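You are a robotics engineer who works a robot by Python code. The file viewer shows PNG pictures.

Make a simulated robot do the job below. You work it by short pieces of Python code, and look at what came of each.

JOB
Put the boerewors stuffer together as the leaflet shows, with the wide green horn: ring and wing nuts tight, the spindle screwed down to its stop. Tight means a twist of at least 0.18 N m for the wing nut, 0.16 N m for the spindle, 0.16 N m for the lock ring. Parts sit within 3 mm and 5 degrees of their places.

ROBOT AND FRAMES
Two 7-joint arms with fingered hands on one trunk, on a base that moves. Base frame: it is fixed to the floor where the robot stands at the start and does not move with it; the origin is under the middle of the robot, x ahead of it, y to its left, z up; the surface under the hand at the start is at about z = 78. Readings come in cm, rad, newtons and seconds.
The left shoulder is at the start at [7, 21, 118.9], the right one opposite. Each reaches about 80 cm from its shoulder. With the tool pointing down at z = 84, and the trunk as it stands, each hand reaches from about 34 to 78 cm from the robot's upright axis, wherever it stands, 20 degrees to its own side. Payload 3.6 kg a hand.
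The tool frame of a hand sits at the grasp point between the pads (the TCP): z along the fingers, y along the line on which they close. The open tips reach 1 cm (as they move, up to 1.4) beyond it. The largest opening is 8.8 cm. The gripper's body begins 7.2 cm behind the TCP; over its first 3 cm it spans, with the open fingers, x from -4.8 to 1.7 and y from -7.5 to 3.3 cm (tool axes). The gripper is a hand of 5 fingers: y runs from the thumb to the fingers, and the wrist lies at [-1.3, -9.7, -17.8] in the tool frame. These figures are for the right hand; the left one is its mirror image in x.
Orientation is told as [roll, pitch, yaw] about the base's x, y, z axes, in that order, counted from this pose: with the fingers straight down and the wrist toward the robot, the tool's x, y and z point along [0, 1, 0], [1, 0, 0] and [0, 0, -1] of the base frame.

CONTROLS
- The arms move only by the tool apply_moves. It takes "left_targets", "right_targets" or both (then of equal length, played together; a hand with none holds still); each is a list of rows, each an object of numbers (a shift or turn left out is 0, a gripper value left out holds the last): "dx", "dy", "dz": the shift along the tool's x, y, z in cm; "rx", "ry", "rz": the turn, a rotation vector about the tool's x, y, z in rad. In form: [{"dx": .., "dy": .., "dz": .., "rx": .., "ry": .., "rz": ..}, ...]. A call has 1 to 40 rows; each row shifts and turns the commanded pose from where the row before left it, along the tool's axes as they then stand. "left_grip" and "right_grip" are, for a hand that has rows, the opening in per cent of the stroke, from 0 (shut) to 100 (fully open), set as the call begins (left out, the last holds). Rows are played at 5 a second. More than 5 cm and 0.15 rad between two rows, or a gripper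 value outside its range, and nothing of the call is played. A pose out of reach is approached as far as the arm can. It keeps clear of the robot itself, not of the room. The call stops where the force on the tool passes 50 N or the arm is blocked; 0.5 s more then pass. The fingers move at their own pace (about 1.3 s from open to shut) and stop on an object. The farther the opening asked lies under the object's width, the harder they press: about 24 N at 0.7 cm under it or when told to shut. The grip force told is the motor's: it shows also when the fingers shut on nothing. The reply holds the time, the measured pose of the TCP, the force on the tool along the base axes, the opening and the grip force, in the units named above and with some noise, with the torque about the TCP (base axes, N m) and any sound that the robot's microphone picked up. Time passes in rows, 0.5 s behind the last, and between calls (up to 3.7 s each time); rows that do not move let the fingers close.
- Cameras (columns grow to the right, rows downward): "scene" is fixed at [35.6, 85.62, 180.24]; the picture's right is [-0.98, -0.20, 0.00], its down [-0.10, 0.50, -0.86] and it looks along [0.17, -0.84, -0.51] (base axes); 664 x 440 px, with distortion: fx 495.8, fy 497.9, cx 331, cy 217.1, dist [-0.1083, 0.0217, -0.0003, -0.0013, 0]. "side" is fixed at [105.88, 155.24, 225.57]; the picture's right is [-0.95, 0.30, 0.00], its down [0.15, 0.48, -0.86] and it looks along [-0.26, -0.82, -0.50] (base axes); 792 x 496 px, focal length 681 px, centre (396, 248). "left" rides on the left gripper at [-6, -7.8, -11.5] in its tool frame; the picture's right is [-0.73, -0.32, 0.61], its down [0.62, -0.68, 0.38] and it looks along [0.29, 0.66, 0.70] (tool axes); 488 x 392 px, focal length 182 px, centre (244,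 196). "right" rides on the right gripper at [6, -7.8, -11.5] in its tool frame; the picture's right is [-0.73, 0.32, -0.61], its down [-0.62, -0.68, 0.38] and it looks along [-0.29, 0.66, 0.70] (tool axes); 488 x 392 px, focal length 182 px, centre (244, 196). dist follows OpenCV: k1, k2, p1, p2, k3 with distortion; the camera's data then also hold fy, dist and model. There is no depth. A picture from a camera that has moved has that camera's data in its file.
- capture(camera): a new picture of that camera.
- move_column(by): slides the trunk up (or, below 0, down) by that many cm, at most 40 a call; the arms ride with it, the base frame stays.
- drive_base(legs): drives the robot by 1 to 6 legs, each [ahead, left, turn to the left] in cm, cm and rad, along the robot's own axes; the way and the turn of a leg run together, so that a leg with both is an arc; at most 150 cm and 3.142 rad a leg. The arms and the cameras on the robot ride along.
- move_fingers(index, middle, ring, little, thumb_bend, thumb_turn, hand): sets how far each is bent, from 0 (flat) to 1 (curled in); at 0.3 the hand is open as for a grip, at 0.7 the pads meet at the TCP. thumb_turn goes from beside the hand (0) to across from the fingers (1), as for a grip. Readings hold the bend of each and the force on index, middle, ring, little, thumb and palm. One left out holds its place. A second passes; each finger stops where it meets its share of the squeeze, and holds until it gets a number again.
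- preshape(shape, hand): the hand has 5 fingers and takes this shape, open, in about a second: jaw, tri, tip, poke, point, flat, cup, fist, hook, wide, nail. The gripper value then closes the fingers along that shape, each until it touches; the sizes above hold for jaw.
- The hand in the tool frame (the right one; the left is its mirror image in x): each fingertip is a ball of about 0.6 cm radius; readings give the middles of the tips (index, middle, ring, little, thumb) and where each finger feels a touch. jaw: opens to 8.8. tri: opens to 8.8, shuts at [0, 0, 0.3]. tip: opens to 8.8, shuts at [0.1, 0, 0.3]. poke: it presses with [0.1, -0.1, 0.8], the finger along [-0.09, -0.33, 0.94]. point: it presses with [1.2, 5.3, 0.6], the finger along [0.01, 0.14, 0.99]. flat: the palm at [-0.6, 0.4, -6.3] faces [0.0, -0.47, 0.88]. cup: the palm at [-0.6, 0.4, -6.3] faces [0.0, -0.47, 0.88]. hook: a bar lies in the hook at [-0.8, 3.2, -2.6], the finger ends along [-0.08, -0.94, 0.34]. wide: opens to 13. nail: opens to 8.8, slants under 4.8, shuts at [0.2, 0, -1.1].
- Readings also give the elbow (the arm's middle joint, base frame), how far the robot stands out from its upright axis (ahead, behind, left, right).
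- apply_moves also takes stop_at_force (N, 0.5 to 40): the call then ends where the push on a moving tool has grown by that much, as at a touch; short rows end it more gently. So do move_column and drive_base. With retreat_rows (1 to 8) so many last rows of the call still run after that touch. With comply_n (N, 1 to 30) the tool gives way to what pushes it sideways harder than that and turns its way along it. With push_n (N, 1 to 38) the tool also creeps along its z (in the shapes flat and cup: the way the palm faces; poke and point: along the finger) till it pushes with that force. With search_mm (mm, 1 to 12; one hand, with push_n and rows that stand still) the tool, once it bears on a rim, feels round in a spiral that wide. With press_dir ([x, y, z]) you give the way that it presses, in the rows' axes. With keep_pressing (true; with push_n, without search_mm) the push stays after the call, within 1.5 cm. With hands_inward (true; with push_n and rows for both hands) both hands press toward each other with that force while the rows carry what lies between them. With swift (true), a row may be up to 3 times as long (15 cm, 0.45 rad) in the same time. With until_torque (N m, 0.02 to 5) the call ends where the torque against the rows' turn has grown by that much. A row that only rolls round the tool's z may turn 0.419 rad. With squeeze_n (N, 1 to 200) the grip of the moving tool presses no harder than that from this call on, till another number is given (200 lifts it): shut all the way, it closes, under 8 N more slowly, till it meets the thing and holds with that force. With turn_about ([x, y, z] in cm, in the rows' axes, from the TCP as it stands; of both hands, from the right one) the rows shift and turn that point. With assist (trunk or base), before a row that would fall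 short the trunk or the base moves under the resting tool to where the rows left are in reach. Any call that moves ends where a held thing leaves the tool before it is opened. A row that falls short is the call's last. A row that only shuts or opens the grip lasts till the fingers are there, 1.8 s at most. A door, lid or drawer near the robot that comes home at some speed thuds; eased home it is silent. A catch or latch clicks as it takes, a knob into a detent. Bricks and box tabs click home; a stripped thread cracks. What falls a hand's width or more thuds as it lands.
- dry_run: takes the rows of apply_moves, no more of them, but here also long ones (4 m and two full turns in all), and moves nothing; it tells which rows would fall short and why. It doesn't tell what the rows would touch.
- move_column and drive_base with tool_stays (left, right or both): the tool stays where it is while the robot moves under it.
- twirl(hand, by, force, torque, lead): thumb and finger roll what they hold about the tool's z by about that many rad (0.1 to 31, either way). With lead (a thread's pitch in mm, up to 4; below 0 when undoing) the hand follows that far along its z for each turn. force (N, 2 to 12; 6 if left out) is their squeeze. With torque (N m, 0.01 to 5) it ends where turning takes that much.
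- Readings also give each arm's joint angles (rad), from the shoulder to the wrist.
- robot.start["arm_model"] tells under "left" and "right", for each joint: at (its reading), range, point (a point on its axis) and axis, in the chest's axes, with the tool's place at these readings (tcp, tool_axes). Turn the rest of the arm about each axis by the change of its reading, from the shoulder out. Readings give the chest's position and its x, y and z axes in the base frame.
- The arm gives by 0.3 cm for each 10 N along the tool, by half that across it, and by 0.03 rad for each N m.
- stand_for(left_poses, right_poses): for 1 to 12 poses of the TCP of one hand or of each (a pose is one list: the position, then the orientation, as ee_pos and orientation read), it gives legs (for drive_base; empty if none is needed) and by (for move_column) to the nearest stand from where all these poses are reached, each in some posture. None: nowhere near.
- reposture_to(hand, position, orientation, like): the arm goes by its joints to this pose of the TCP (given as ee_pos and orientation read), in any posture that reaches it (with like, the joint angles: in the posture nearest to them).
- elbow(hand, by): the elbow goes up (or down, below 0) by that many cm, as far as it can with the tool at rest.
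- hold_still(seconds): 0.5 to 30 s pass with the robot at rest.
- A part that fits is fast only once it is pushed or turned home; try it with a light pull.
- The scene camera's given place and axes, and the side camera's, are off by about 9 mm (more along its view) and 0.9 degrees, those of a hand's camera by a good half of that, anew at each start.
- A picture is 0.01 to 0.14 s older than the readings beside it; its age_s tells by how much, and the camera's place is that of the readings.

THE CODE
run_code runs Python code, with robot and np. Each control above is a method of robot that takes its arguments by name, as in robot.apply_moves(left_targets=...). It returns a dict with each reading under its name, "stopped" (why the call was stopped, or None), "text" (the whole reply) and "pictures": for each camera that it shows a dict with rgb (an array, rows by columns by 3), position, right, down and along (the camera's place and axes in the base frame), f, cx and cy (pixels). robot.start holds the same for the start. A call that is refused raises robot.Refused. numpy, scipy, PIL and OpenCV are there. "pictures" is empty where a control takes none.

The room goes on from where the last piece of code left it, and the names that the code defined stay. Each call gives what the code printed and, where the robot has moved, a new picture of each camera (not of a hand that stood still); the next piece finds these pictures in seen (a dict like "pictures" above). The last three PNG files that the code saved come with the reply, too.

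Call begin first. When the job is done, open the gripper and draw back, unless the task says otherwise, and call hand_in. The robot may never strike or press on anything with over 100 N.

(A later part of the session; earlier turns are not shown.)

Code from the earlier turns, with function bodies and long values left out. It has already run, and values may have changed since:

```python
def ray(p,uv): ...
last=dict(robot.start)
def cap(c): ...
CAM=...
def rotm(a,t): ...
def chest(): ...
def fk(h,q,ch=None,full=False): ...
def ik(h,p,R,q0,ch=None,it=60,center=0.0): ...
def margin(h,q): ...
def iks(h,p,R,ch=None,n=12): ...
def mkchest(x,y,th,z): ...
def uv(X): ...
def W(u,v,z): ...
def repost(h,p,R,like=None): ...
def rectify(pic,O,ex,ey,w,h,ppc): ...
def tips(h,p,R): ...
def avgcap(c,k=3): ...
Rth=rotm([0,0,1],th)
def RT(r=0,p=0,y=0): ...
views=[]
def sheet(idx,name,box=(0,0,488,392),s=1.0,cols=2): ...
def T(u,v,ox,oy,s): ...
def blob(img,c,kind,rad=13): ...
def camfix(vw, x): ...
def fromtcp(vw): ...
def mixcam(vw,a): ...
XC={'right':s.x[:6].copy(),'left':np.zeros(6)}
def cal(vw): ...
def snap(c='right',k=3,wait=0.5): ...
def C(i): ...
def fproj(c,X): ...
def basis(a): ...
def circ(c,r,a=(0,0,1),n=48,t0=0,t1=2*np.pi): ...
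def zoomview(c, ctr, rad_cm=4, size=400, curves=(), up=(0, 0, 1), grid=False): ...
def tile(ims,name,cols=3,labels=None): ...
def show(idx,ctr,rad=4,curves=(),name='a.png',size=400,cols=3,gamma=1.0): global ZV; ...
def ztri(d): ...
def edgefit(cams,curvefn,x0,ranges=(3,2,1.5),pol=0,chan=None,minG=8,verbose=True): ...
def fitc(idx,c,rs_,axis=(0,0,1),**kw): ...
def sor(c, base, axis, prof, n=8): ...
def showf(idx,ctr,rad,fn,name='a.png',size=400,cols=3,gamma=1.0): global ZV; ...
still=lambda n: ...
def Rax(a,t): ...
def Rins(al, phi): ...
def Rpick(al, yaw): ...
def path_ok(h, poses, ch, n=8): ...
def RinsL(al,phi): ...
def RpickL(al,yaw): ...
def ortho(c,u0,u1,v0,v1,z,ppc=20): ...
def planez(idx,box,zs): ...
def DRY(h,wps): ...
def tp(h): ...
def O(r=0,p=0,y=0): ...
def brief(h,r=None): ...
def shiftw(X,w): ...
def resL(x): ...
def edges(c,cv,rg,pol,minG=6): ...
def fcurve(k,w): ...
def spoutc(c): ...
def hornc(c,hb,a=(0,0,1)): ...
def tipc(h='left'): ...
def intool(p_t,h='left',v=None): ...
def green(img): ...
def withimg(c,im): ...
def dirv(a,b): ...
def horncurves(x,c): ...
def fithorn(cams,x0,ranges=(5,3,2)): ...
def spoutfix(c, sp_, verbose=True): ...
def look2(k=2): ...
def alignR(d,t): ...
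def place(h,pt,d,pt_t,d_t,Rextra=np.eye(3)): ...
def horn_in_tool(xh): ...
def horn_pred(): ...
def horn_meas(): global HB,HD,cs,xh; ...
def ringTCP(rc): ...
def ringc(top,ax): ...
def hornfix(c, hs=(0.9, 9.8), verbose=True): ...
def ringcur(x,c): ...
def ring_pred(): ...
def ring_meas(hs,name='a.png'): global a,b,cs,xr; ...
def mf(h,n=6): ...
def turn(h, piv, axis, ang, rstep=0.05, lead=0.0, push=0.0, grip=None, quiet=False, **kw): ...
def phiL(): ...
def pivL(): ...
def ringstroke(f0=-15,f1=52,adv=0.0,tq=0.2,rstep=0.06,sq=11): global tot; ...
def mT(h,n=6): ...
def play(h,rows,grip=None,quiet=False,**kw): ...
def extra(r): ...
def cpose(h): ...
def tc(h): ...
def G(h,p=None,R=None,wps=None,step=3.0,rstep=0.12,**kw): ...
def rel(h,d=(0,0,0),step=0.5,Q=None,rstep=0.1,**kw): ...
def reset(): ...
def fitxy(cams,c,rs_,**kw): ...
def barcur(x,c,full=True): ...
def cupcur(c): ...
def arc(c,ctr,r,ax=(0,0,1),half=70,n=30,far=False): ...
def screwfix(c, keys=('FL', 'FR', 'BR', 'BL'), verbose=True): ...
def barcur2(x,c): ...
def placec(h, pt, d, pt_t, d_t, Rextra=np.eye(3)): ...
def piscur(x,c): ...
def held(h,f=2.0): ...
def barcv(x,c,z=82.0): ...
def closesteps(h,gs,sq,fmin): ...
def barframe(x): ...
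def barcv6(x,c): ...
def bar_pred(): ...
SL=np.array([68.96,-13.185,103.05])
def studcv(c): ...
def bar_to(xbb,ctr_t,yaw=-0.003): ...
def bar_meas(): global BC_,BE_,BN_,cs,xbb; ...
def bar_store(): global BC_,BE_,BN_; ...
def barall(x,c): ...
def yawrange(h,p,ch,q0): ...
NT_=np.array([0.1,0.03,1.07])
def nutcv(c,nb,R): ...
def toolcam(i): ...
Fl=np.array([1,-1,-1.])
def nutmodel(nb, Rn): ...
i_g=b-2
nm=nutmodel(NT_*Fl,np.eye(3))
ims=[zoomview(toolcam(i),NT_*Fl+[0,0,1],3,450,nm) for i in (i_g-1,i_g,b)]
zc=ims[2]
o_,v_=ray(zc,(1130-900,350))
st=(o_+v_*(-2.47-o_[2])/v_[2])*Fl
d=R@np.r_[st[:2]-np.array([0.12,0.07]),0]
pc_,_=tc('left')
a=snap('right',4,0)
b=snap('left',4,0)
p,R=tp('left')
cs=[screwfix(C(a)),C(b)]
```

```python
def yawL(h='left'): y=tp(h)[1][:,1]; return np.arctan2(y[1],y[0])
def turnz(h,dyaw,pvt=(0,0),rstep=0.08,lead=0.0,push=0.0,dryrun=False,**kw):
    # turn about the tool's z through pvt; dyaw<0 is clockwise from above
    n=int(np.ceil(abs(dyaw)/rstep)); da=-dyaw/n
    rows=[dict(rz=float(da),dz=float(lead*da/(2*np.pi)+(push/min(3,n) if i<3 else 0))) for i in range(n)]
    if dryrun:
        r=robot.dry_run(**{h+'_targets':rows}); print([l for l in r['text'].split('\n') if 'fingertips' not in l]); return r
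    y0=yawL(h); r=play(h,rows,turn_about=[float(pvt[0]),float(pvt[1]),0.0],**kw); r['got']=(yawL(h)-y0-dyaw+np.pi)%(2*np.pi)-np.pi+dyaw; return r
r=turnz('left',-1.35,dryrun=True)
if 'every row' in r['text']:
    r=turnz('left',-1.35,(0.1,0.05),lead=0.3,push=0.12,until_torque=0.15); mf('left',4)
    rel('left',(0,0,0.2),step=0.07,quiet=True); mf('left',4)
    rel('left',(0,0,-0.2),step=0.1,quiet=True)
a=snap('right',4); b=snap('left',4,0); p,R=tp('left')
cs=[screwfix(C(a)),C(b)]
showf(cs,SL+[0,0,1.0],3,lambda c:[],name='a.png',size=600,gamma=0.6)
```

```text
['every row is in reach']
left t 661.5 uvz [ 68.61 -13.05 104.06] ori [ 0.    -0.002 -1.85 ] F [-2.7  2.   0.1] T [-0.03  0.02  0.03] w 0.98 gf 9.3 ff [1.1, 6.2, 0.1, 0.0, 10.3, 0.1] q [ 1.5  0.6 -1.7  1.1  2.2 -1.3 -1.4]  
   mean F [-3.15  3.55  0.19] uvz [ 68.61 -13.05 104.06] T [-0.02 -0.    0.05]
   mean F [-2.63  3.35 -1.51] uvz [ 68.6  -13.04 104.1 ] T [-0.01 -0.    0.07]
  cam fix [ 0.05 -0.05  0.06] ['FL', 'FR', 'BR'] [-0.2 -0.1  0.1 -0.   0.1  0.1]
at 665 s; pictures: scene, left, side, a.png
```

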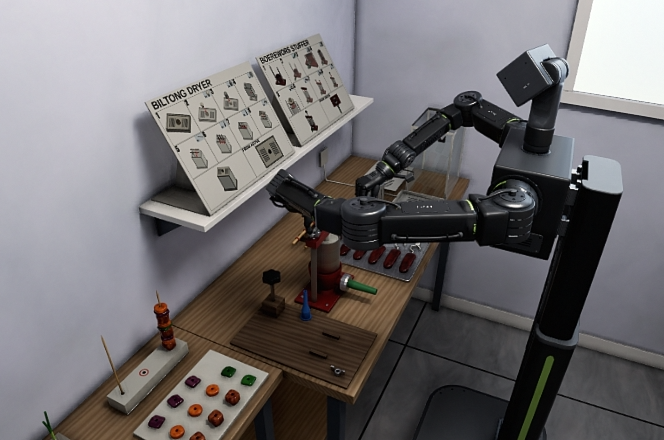

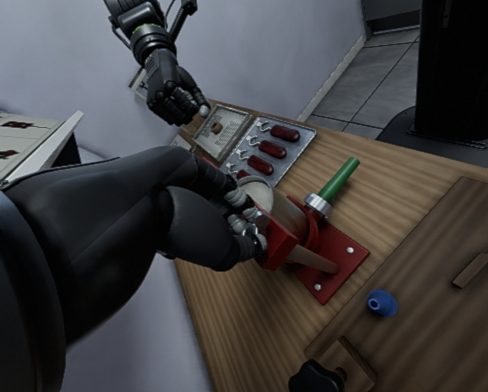

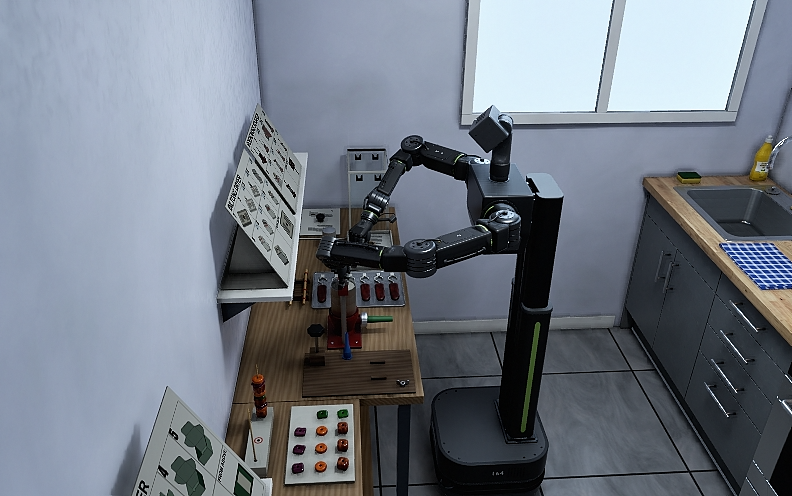

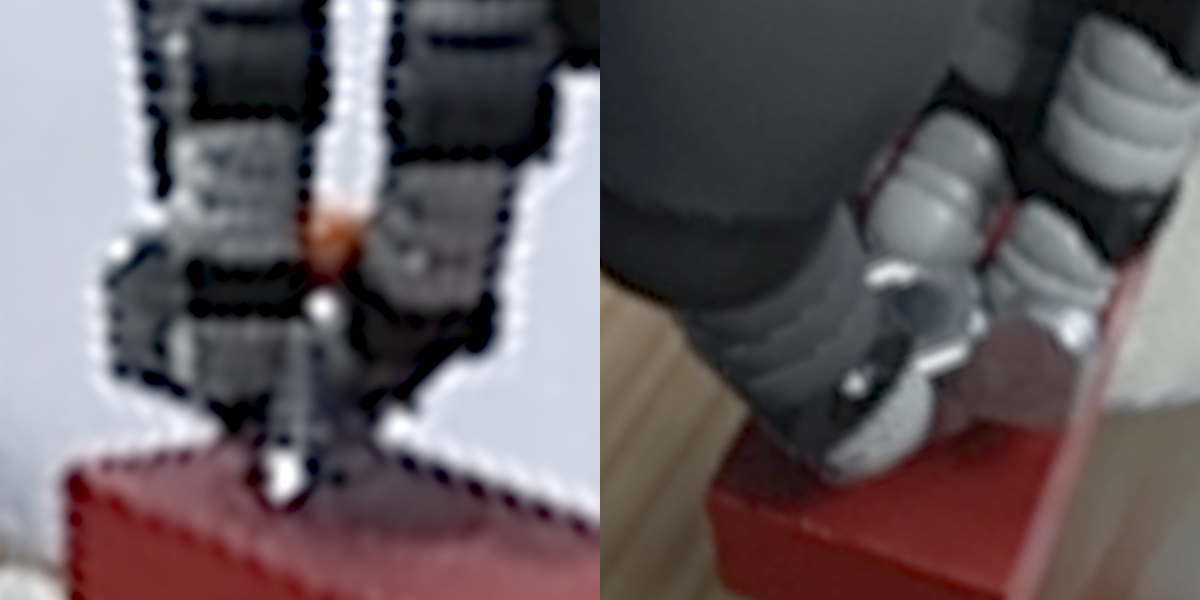

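```python
rel('left',(-0.1,0.12,0),step=0.1,quiet=True); mf('left',3)
play('left',still(2),grip=32,quiet=True)
rel('left',(0,0,2.4),step=0.6,quiet=True)
r=turnz('left',np.pi,dryrun=True,rstep=0.14)
if 'every row' in r['text']:
    r=turnz('left',np.pi,(0.1,0.05),rstep=0.14)
b=snap('left',4); p,R=tp('left')
zc=zoomview(C(b),SL+[0,0,1],3.5,600,nutmodel(SL-[0,0,0.33],np.c_[R[:,0],-R[:,1],[0,0,1]])+tipc())
tile([(255*(zc[k]/255.)**0.7).astype('u1') for k in ('rgb','ov')],'a.png',2)
```

```text
mean F [0.6  2.62 1.81] uvz [ 68.57 -13.05 104.07] T [-0.03 -0.07  0.06]
['every row is in reach']
left t 674.9 uvz [ 68.72 -13.33 106.45] ori [-0.    -0.001  1.295] F [0.3 0.1 0.2] T [0.   0.   0.01] w 2.77 gf 0.0 ff [0.1, 0.0, 0.0, 0.1, 0.0, 0.1] q [ 2.1  0.1 -2.4  1.4  1.7 -1.4  2.4]
at 675 s; pictures: scene, left, side, a.png
```

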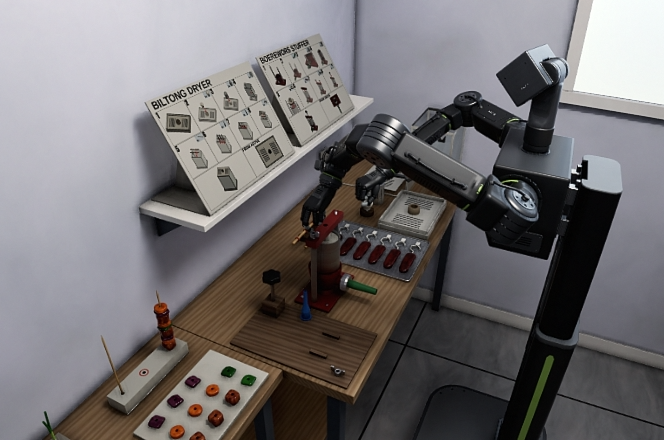

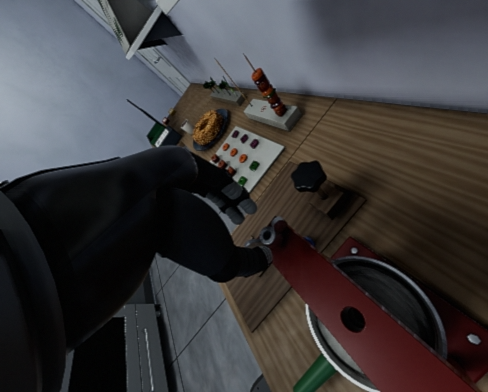

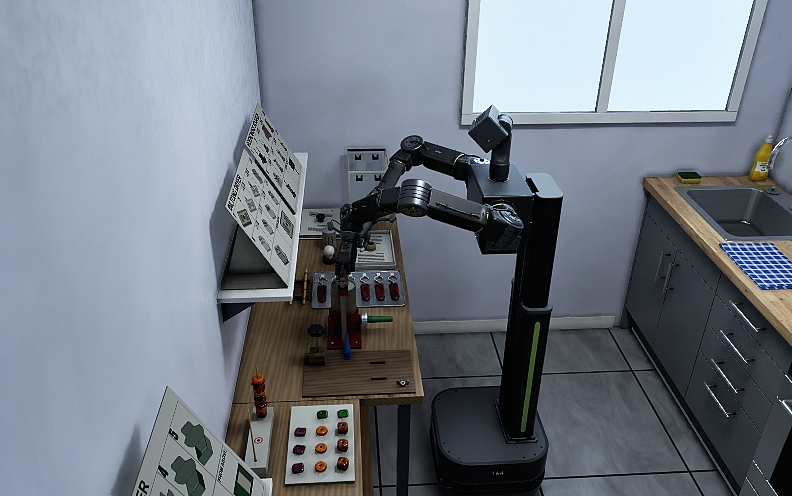

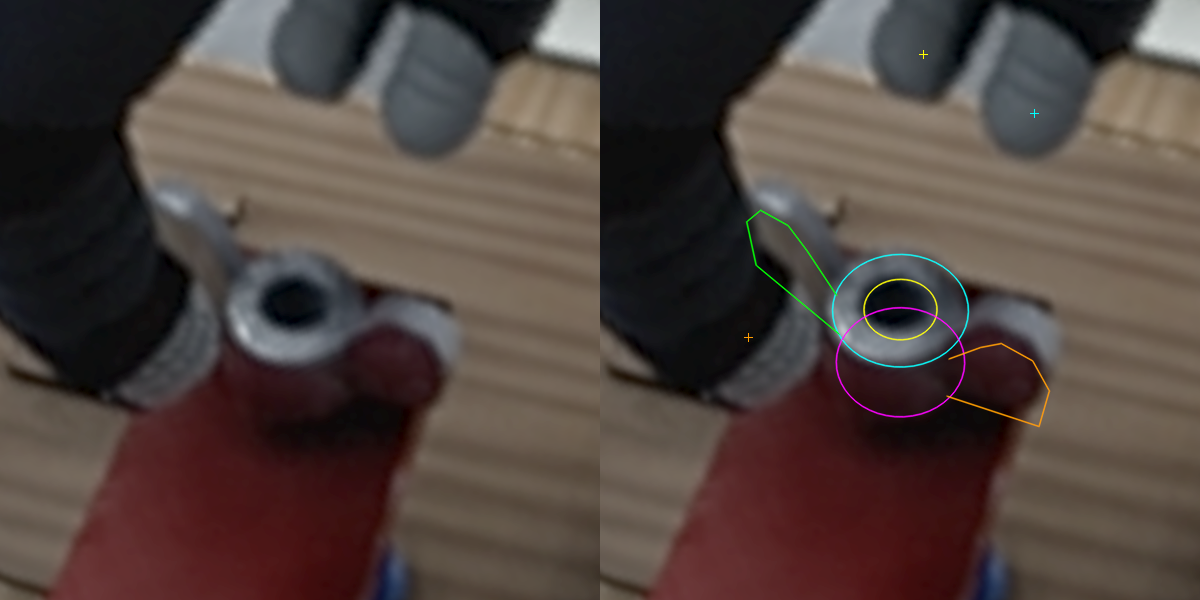

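```python
print(tp('left'), tc('left'))
```

```text
(array([ 68.721, -13.36 , 106.44 ]), array([[-0.962,  0.271, -0.001],
       [ 0.271,  0.962,  0.002],
       [ 0.002,  0.002, -1.   ]])) (array([ 68.698, -13.275, 106.266]), array([[-0.961,  0.276,  0.005],
       [ 0.276,  0.961, -0.003],
       [-0.006, -0.001, -1.   ]]))
at 675 s; pictures: none, as the robot has not moved
```

```python
i1=snap('left',3,0.5); i2=snap('right',3,0)
print(i1,i2)
def nutR(yaw):
    e=np.array([np.cos(yaw),np.sin(yaw),0]); return np.array([e,np.cross([0,0,1],e),[0,0,1]]).T
y=yawL('left'); print(y)
Rn=Rth@nutR(y+np.pi/2)
showf([i1,i2],W(68.96,-13.185,103.8),4,lambda c: nutmodel(W(68.96,-13.185,102.7),Rn),'a.png',500)
```

```text
129 130
1.296
at 676 s; pictures: scene, side, a.png
```

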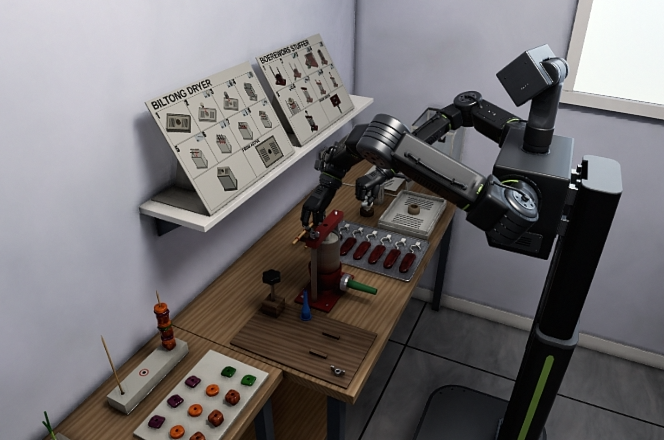

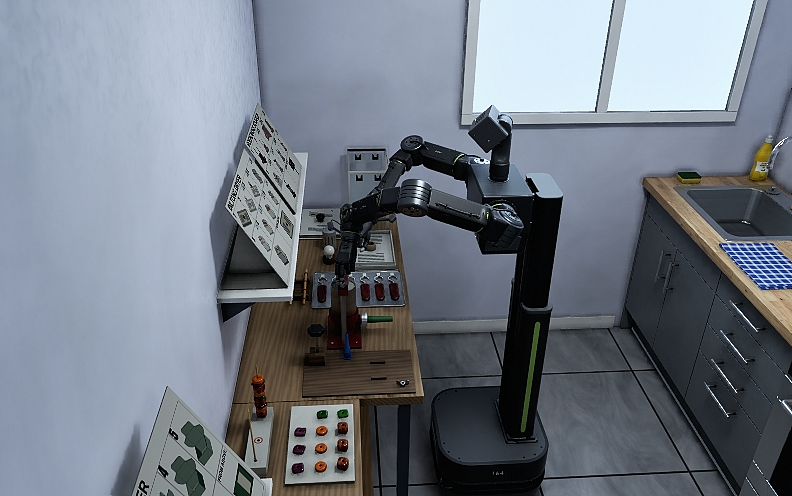

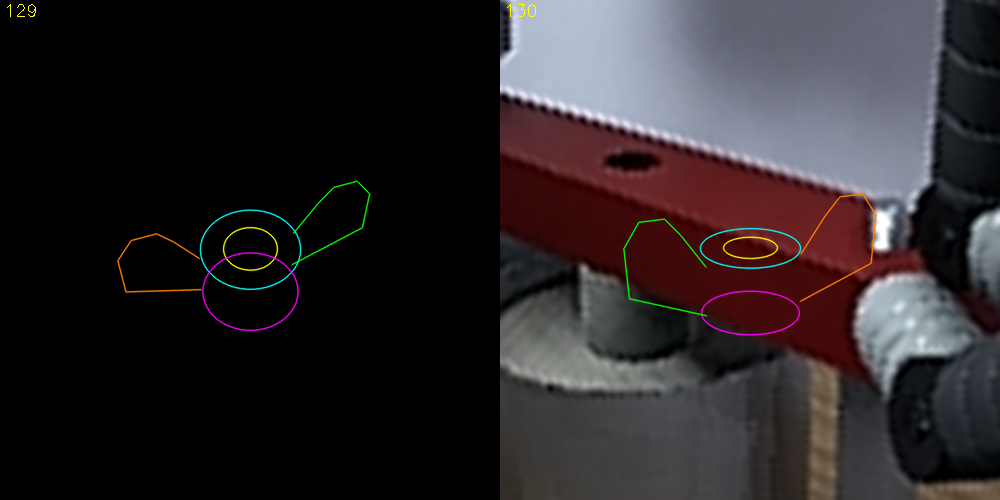

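```python
Rn=nutR(y+np.pi/2)
showf([i1,i2],(68.96,-13.185,103.8),4,lambda c: nutmodel(np.array((68.96,-13.185,102.7)),Rn),'a.png',500)
tile([views[i1]['rgb'].astype('u1'),views[i2]['rgb'].astype('u1')],'b.png',2)
```

```text
at 676 s; pictures: a.png, b.png
```

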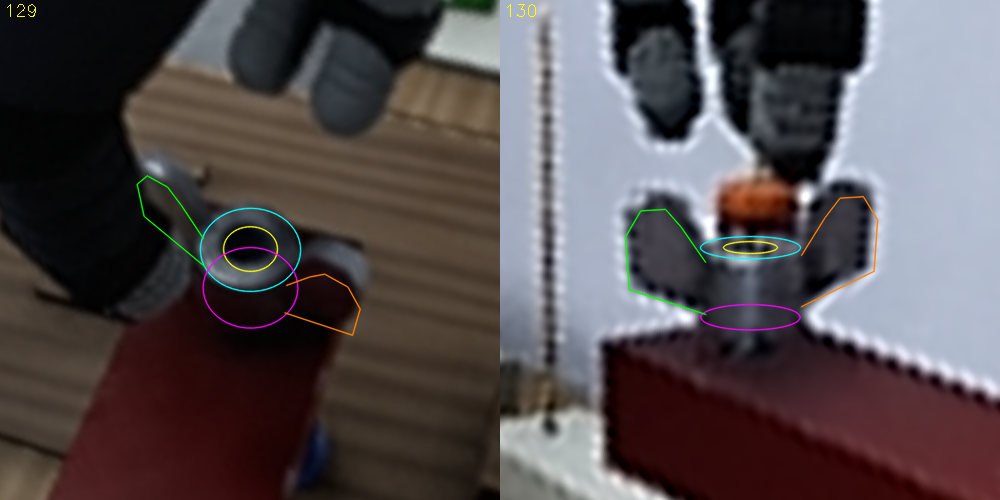

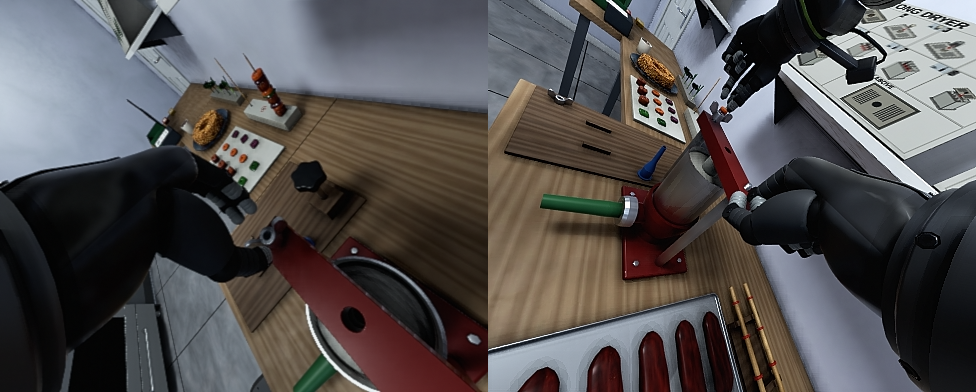

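```python
r=rel('left',(0,0,-2.45),step=0.4,stop_at_force=3)
closesteps('left',(26,20,16,12,8,4),9,6)
mf('left')
i1=snap('left',3,0.5); i2=snap('right',3,0)
showf([i1,i2],(68.96,-13.185,103.8),4,lambda c: nutmodel(np.array((68.96,-13.185,102.7)),Rn)+tipc(),'a.png',500)
print(last['left_fingertips'])
```

```text
left t 677.7 uvz [ 68.74 -13.42 103.96] ori [ 0.002 -0.002  1.296] F [0.1 0.6 0.5] T [ 0.   -0.02 -0.03] w 2.77 gf 0.2 ff [0.0, 0.1, 0.0, 0.1, 0.0, 0.0] q [ 2.   0.1 -2.4  1.4  1.7 -1.4  2.4]  
26 w 2.28 gf 0.1 [0.0, 0.1, 0.0, 0.0, 0.0, 0.0] None
20 w 1.83 gf 0.0 [0.0, 0.0, 0.1, 0.0, 0.1, 0.0] None
16 w 1.34 gf 2.0 [1.3, 1.2, 0.1, 0.1, 2.4, 0.0] [[-0.62, 0.85, 0.28], [0.5, 0.75, 0.29], None, None, [-0.11, -0.56, 0.28]]
12 w 1.39 gf 8.9 [3.4, 2.9, 0.1, 0.0, 6.8, 0.0] [[-0.55, 0.86, 0.28], [0.66, 0.83, 0.27], None, None, [0.01, -0.56, 0.25]]
   mean F [-0.06 -0.58 -0.05] uvz [ 68.74 -13.43 103.95] T [ 0.   -0.05 -0.02]
[[-0.64, 1.22, 0.28], [0.81, 1.11, 0.25], [2.08, -0.41, -5.41], [3.11, -0.51, -5.9], [-0.02, -0.95, 0.21]]
at 685 s; pictures: scene, left, side, a.png
```

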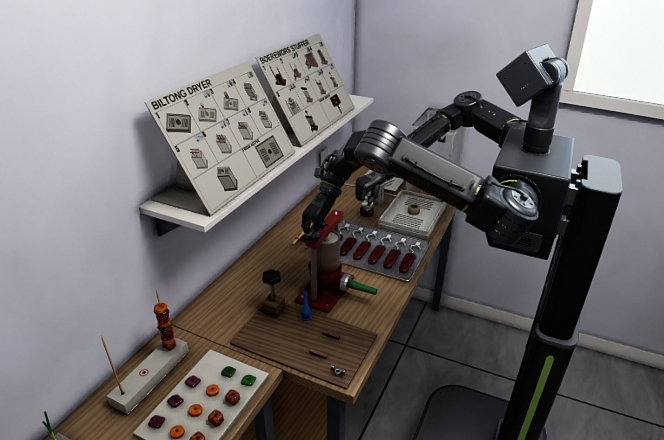

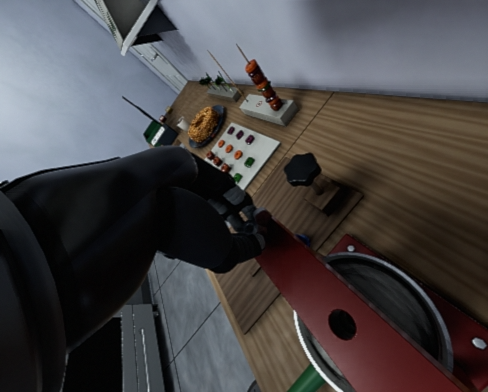

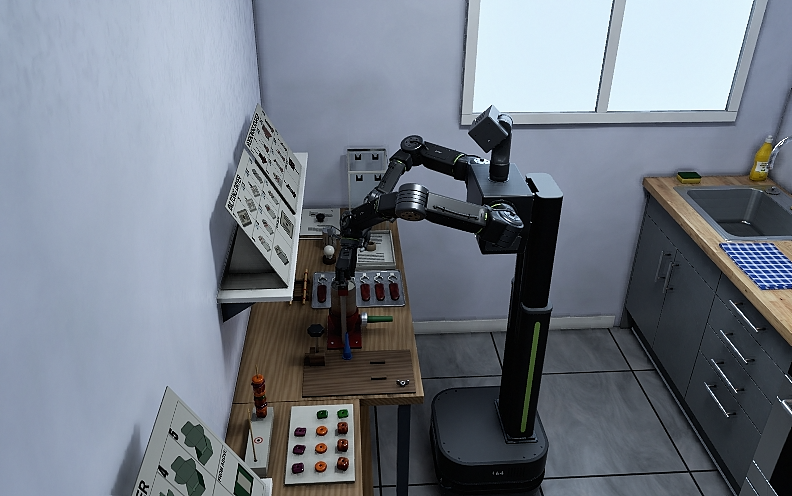

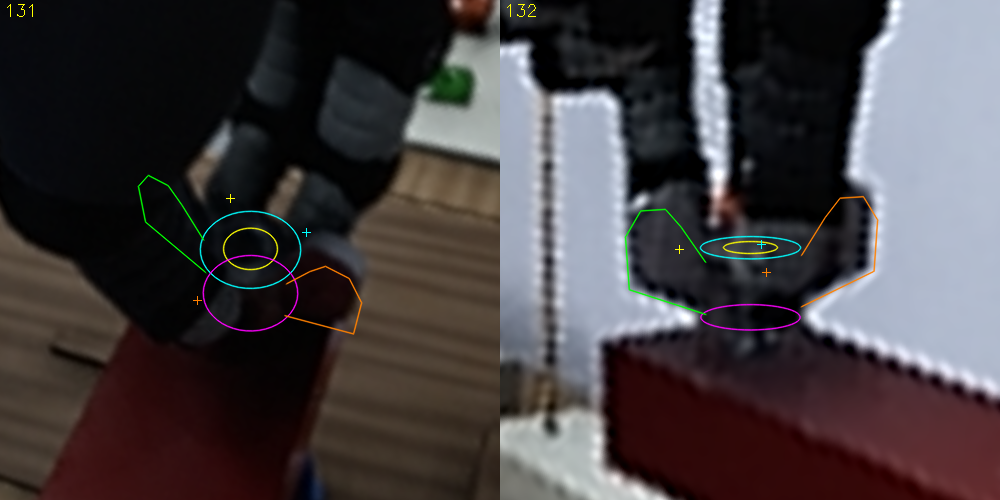

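```python
for k in range(4):
    r=turnz('left',-np.pi/4,(0.1,0.05),rstep=0.08,lead=0.25,until_torque=0.12)
    print('got',r['got'])
    mf('left',4)
    if r['stopped']: break
i1=snap('left',3,0.5); i2=snap('right',3,0)
y=yawL('left');Rn=nutR(y+np.pi/2)
showf([i1,i2],(68.96,-13.185,103.8),4,lambda c: nutmodel(np.array((68.96,-13.185,102.6)),Rn)+tipc(),'a.png',500)
```

```text
left t 687.2 uvz [ 68.66 -13.19 104.03] ori [-0.001 -0.006  0.51 ] F [0.2 0.9 0.8] T [0.05 0.01 0.01] w 1.27 gf 5.3 ff [2.7, 4.3, 0.0, 0.0, 3.9, 0.0] q [ 2.   0.4 -2.3  1.8  1.2 -1.2  2. ]  
got -0.7860000000000005
   mean F [0.04 0.83 1.09] uvz [ 68.65 -13.18 104.01] T [ 0.02 -0.01  0.06]
left t 690.8 uvz [ 68.57 -13.13 104.  ] ori [ 0.006 -0.004 -0.274] F [3.2 3.  0.9] T [ 0.02 -0.08  0.04] w 1.38 gf 8.4 ff [4.5, 6.9, 0.0, 0.1, 4.3, 0.0] q [ 1.9  0.7 -2.2  1.8  1.1 -0.8  1.1]  
got -0.7839999999999998
   mean F [3.44 3.65 1.25] uvz [ 68.57 -13.16 104.01] T [ 0.01 -0.06  0.02]
left t 694.4 uvz [ 68.49 -13.13 104.1 ] ori [ 0.001 -0.005 -1.061] F [ 3.6  2.6 -0.1] T [-0.01 -0.    0.04] w 1.16 gf 4.7 ff [1.8, 3.1, 0.0, 0.0, 3.3, 0.0] q [ 1.7  0.8 -1.9  1.6  2.  -0.7 -0.5]  
got -0.7869999999999999
   mean F [3.58 3.02 0.71] uvz [ 68.53 -13.13 104.06] T [ 0.01 -0.06  0.02]
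left t 698.6 uvz [ 68.75 -13.12 104.25] ori [ 0.007 -0.004 -1.844] F [3.5 2.  0.5] T [0.   0.   0.03] w 1.22 gf 3.6 ff [1.4, 2.6, 0.0, 0.1, 4.5, 0.0] q [ 1.5  0.6 -1.7  1.1  2.2 -1.3 -1.5]  
got -0.782
   mean F [2.94 1.24 0.92] uvz [ 68.73 -13.12 104.24] T [ 0.01 -0.05  0.02]
at 701 s; pictures: scene, left, side, a.png
```

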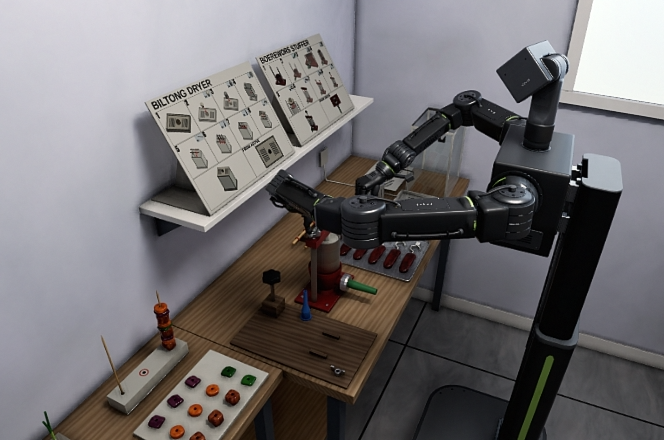

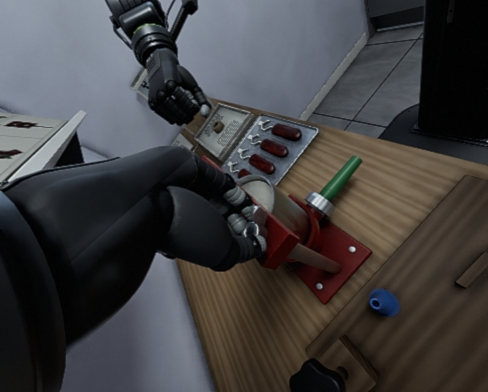

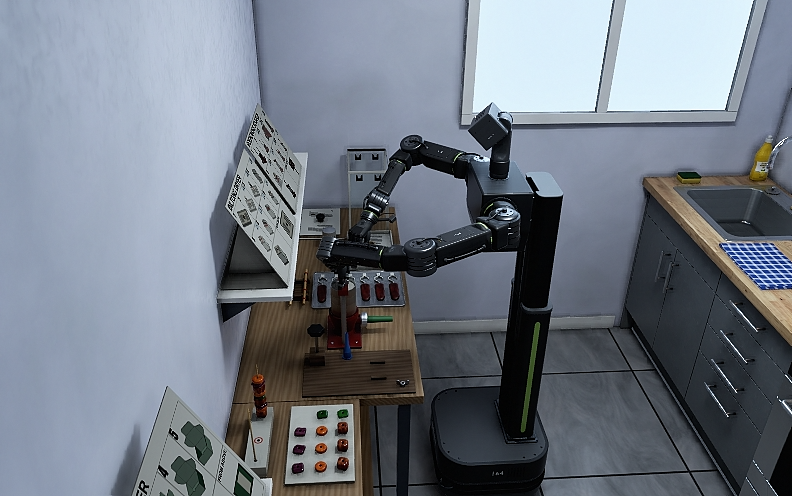

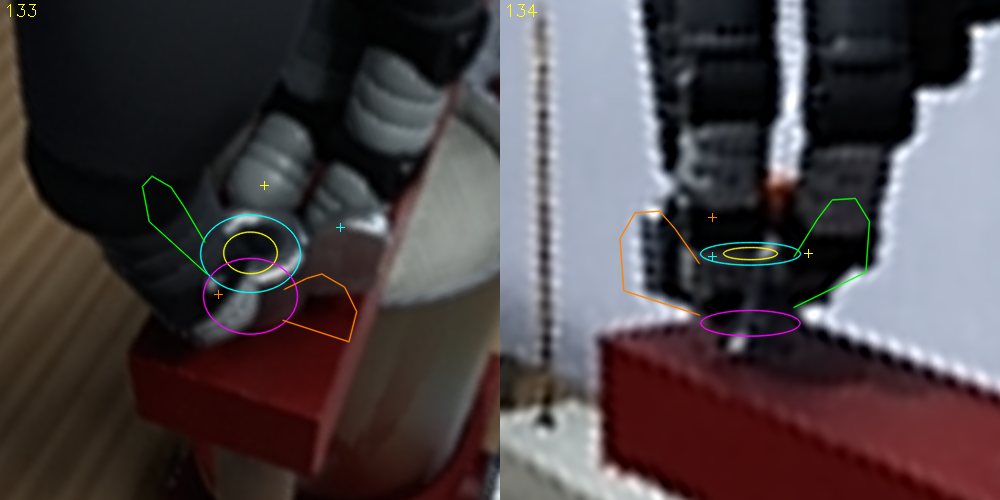

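```python
r=play('left',still(4),grip=32,quiet=True)
r=rel('left',(0,0,2.3),step=0.6,stop_at_force=4)
i1=snap('left',3,0.5); i2=snap('right',3,0)
y=yawL('left');print(y);Rn=nutR(y+np.pi/2+0.3)
showf([i1,i2],(68.96,-13.185,103.8),3,lambda c: nutmodel(np.array((68.96,-13.185,102.6)),Rn),'a.png',600,gamma=0.7)
showf([130,i2],(68.96,-13.185,103.3),3,lambda c: [np.array([[68.96,-13.185,z]]) for z in (102.2,102.7,103.2,103.7)],'b.png',600,gamma=0.7)
```

```text
left t 703.9 uvz [ 68.59 -13.26 106.21] ori [ 0.001 -0.003 -1.844] F [-0.2  0.1  0.3] T [ 0.01 -0.02  0.01] w 2.8 gf 0.0 ff [0.0, 0.1, 0.1, 0.0, 0.0, 0.0] q [ 1.5  0.6 -1.6  1.1  2.2 -1.3 -1.4]  
-1.844
at 704 s; pictures: scene, left, side, a.png, b.png
```

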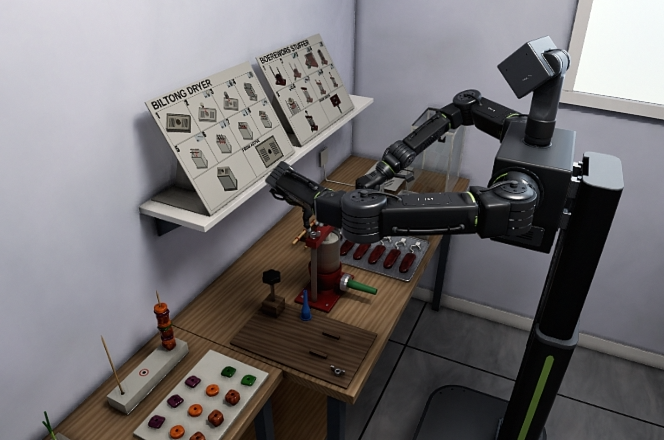

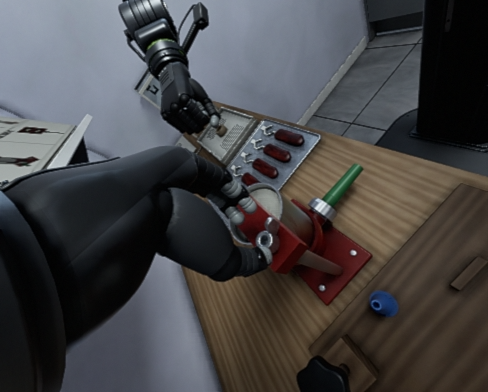

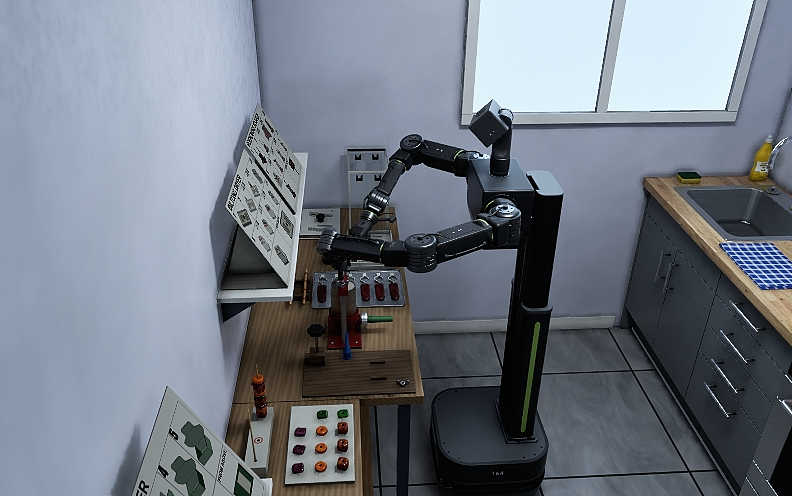

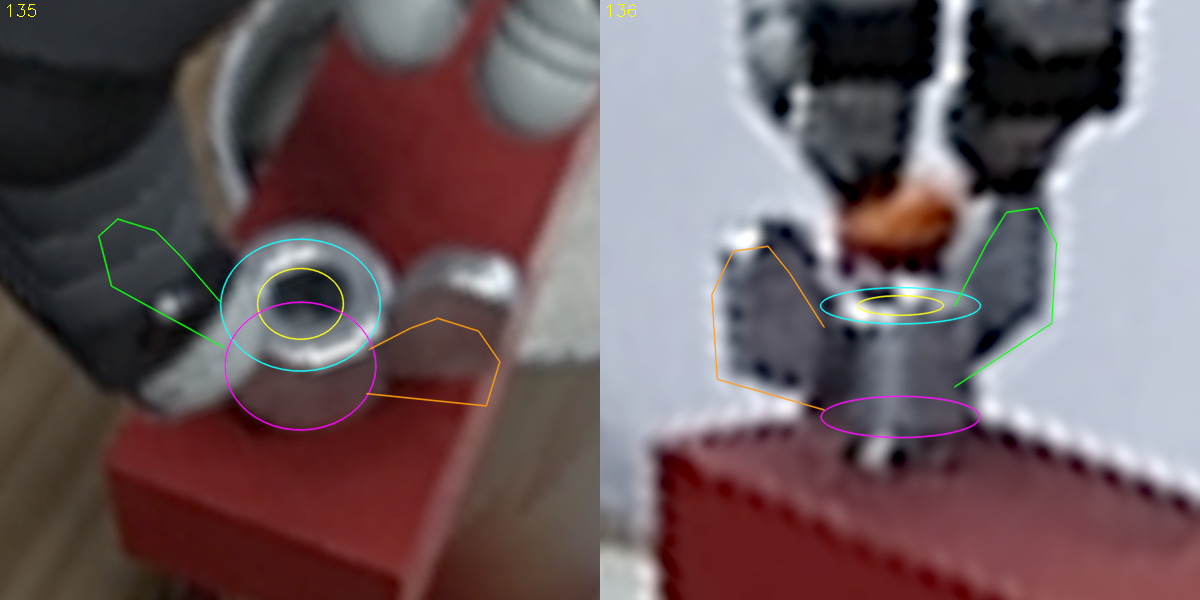

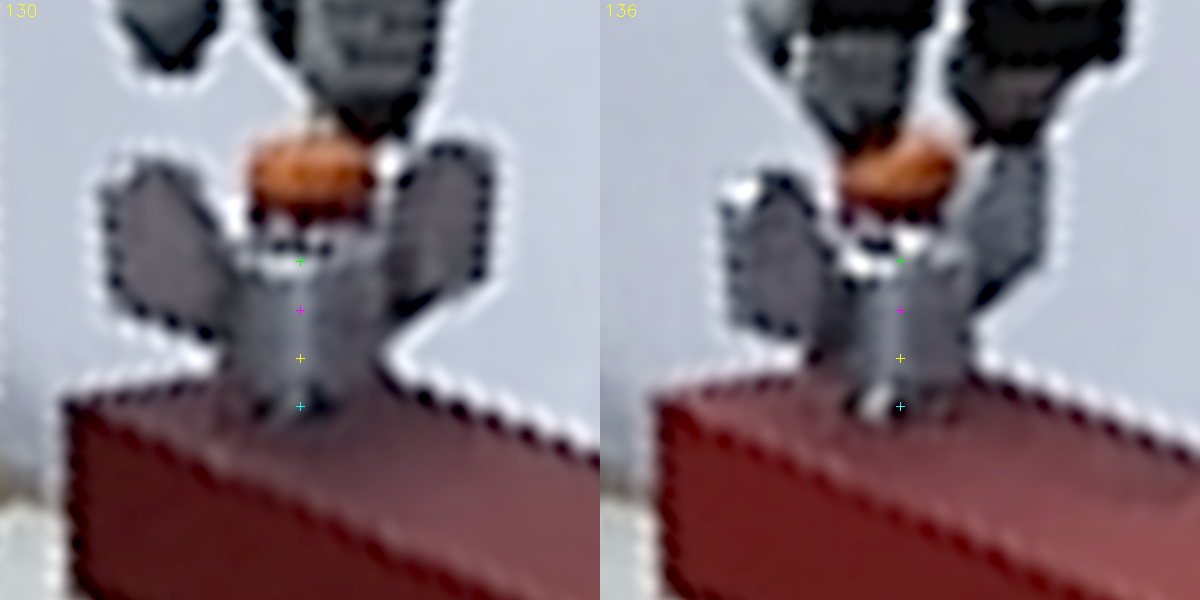

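```python
def stroke(S,zg,y0=1.3,y1=-1.845,pv=(0.1,0.05),lead=0.125,ut=0.12,sq=9,op=36,zup=2.6,lift=True):
    # S: commanded uv of the TCP at y0
    h='left'
    r=turnz(h,y0-yawL(h),pv,rstep=0.2,grip=op,quiet=True)
    if r['stopped'] or 'out of reach' in r['text']: return 'swing'
    G(h,(S[0],S[1],tc(h)[0][2]),O(0,0,y0),quiet=True)
    r=G(h,(S[0],S[1],zg),O(0,0,y0),step=0.4,stop_at_force=3)
    if r['stopped']: return 'lower'
    closesteps(h,(26,20,16,12,8,4),sq,5)
    mf(h,4)
    r=turnz(h,y1-y0,pv,rstep=0.1,lead=lead,until_torque=ut)
    print('got',round(r['got'],3)); mf(h,4)
    if r['stopped']: return 'torque'
    if lift:
        play(h,still(4),grip=op,quiet=True)
        r=rel(h,(0,0,zup),step=0.6,stop_at_force=4,quiet=True)
        if r['stopped']: return 'lift'
    return None
print(tc('left')[0])
print(stroke((68.72,-13.26),103.5))
i1=snap('left',3,0.5); i2=snap('right',3,0)
y=yawL('left');print(y);Rn=nutR(y+np.pi/2+0.6)
showf([i1,i2],(68.96,-13.185,103.8),3,lambda c: nutmodel(np.array((68.96,-13.185,102.6)),Rn),'a.png',600,gamma=0.7)
showf([130,136,i2],(68.96,-13.185,103.3),3,lambda c: [np.array([[68.96,-13.185,z]]) for z in (102.2,102.7,103.2,103.7)],'b.png',500,gamma=0.7)
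```

```text
[ 68.534 -13.124 105.99 ]
left t 711.1 uvz [ 68.8  -13.34 103.73] ori [ 0.006 -0.003  1.305] F [-0.4 -1.1  0. ] T [ 0.    0.   -0.02] w 3.02 gf 0.1 ff [0.0, 0.0, 0.0, 0.1, 0.0, 0.1] q [ 1.9  0.1 -2.4  1.4  1.7 -1.4  2.4]  
26 w 2.33 gf 0.1 [0.1, 0.0, 0.0, 0.0, 0.0, 0.1] None
20 w 1.61 gf 0.1 [0.1, 0.0, 0.1, 0.0, 0.0, 0.0] None
16 w 1.31 gf 0.1 [0.5, 0.0, 0.0, 0.0, 0.1, 0.1] [[-0.36, 0.89, 0.42], None, None, None, None]
12 w 1.28 gf 8.5 [3.7, 2.9, 0.1, 0.0, 6.1, 0.1] [[-0.64, 0.81, 0.3], [0.55, 0.77, 0.44], None, None, [-0.05, -0.62, 0.16]]
   mean F [-0.51  0.35  0.04] uvz [ 68.89 -13.3  103.67] T [ 0.01  0.   -0.02]
left t 724.0 uvz [ 68.92 -13.06 103.79] ori [-0.004  0.    -1.84 ] F [ 4.6  0.2 -0.3] T [-0.01 -0.    0.04] w 1.26 gf 7.6 ff [2.3, 4.0, 0.0, 0.0, 6.0, 0.0] q [ 1.5  0.6 -1.7  1.1  2.2 -1.3 -1.5]  
got -3.146
   mean F [4.3  0.79 0.11] uvz [ 68.91 -13.06 103.79] T [-0.03 -0.05  0.01]
None
-1.839
at 730 s; pictures: scene, left, side, a.png, b.png
```

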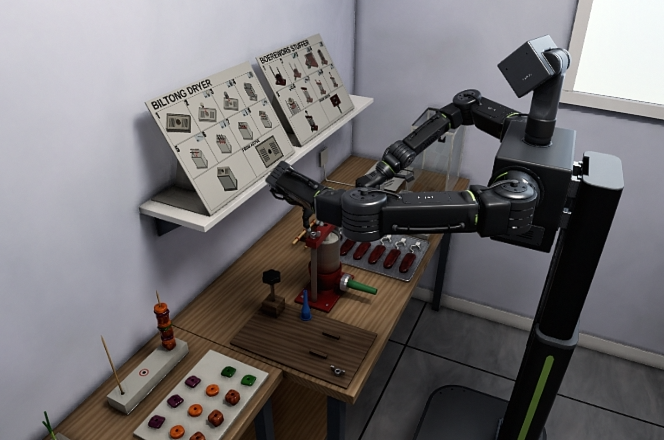

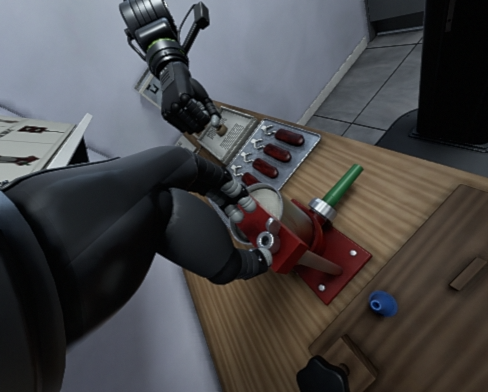

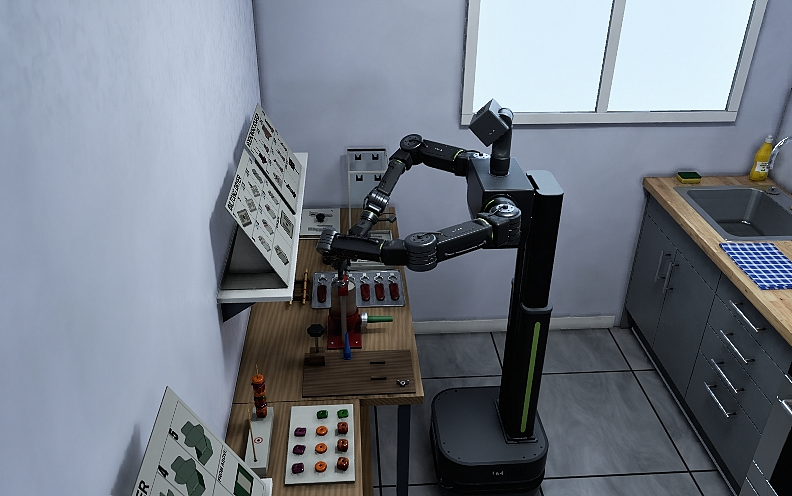

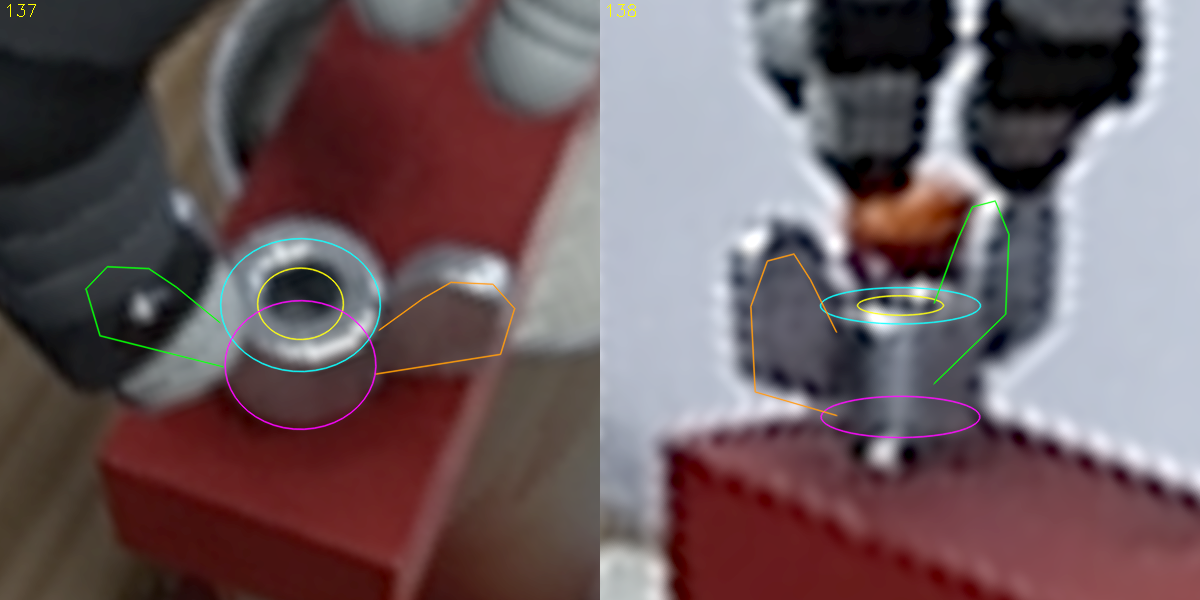

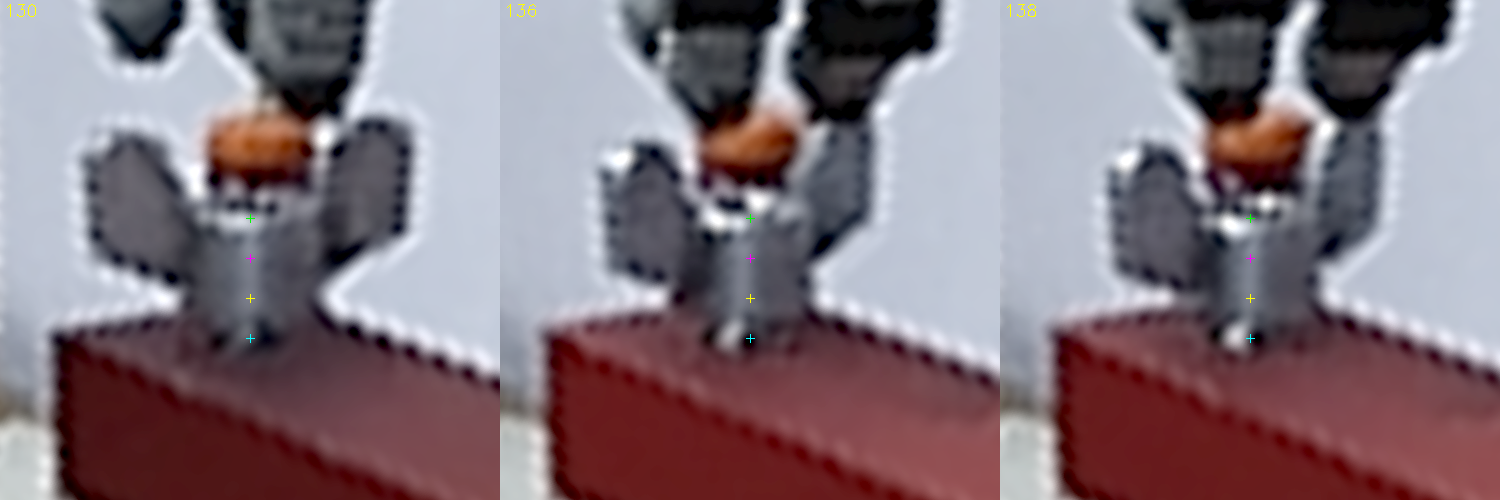

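```python
for k in range(2):
    res=stroke((68.72,-13.26),103.45-0.05*k,pv=(0.03,0.05)); print('stroke',k,res)
    if res: break
i1=snap('left',3,0.5); i2=snap('right',3,0)
showf([130,138,i2],(68.96,-13.185,103.3),3,lambda c: [np.array([[68.96,-13.185,z]]) for z in (102.2,102.7,103.2,103.7)],'b.png',500,gamma=0.7)
```

```text
left t 736.1 uvz [ 68.77 -13.46 103.75] ori [ 0.009 -0.003  1.306] F [-0.5  0.6 -0.6] T [-0.02  0.01  0.02] w 3.2 gf 0.0 ff [0.0, 0.0, 0.0, 0.1, 0.0, 0.0] q [ 1.9  0.1 -2.4  1.4  1.7 -1.4  2.4]  
26 w 2.09 gf 0.2 [0.1, 0.0, 0.1, 0.0, 0.0, 0.0] None
20 w 1.97 gf 0.2 [0.0, 0.0, 0.1, 0.0, 0.1, 0.0] None
16 w 1.36 gf 2.2 [1.3, 1.0, 0.1, 0.0, 1.7, 0.1] [[-0.49, 1.02, 0.36], [0.44, 0.9, 0.3], None, None, [0.04, -0.53, 0.21]]
12 w 1.39 gf 6.9 [3.6, 2.9, 0.1, 0.0, 5.2, 0.0] [[-0.53, 0.88, 0.3], [0.42, 0.84, 0.51], None, None, [0.01, -0.49, 0.14]]
   mean F [0.02 0.29 0.32] uvz [ 68.77 -13.44 103.77] T [-0.01 -0.02 -0.02]
left t 749.0 uvz [ 68.88 -13.   103.87] ori [-0.003 -0.001 -1.844] F [ 2.5  1.7 -0.6] T [0.02 0.   0.02] w 1.15 gf 2.7 ff [1.4, 1.0, 0.0, 0.1, 3.7, 0.0] q [ 1.5  0.6 -1.7  1.1  2.3 -1.3 -1.5]  
got -3.148
   mean F [2.74 2.   0.65] uvz [ 68.85 -13.   103.84] T [ 0.02 -0.01  0.02]
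stroke 0 None
left t 760.3 uvz [ 68.67 -13.26 103.77] ori [ 0.007 -0.004  1.305] F [0.1 0.3 0. ] T [ 0.03 -0.   -0.04] w 3.25 gf 0.0 ff [0.1, 0.1, 0.0, 0.0, 0.1, 0.0] q [ 2.   0.1 -2.4  1.4  1.7 -1.4  2.4]  
26 w 2.18 gf 0.0 [0.0, 0.1, 0.0, 0.0, 0.1, 0.1] None
20 w 1.56 gf 0.2 [0.0, 0.0, 0.0, 0.1, 0.0, 0.0] None
16 w 1.33 gf 0.1 [0.4, 0.1, 0.1, 0.0, 0.1, 0.0] [[-0.38, 0.91, 0.38], None, None, None, None]
12 w 1.19 gf 4.3 [1.5, 1.0, 0.0, 0.0, 2.2, 0.0] [[-0.5, 0.87, 0.31], [0.39, 0.81, 0.32], None, None, [0.0, -0.55, 0.3]]
8 w 1.05 gf 6.2 [3.2, 3.3, 0.1, 0.0, 5.6, 0.0] [[-0.41, 0.9, 0.34], [0.44, 0.76, 0.58], None, None, [-0.04, -0.57, 0.14]]
   mean F [-0.02 -0.48  0.52] uvz [ 68.7  -13.26 103.77] T [ 0.01 -0.01  0.  ]
left t 773.7 uvz [ 68.93 -13.11 103.7 ] ori [ 0.001  0.001 -1.837] F [3.2 1.7 1.8] T [ 0.02 -0.01  0.05] w 0.98 gf 8.8 ff [4.1, 4.4, 0.0, 0.0, 9.0, 0.0] q [ 1.5  0.6 -1.7  1.1  2.3 -1.3 -1.5]  
got -3.141
   mean F [4.18 1.83 2.03] uvz [ 68.93 -13.11 103.7 ] T [-0.01 -0.06 -0.01]
stroke 1 None
at 780 s; pictures: scene, side, b.png
```

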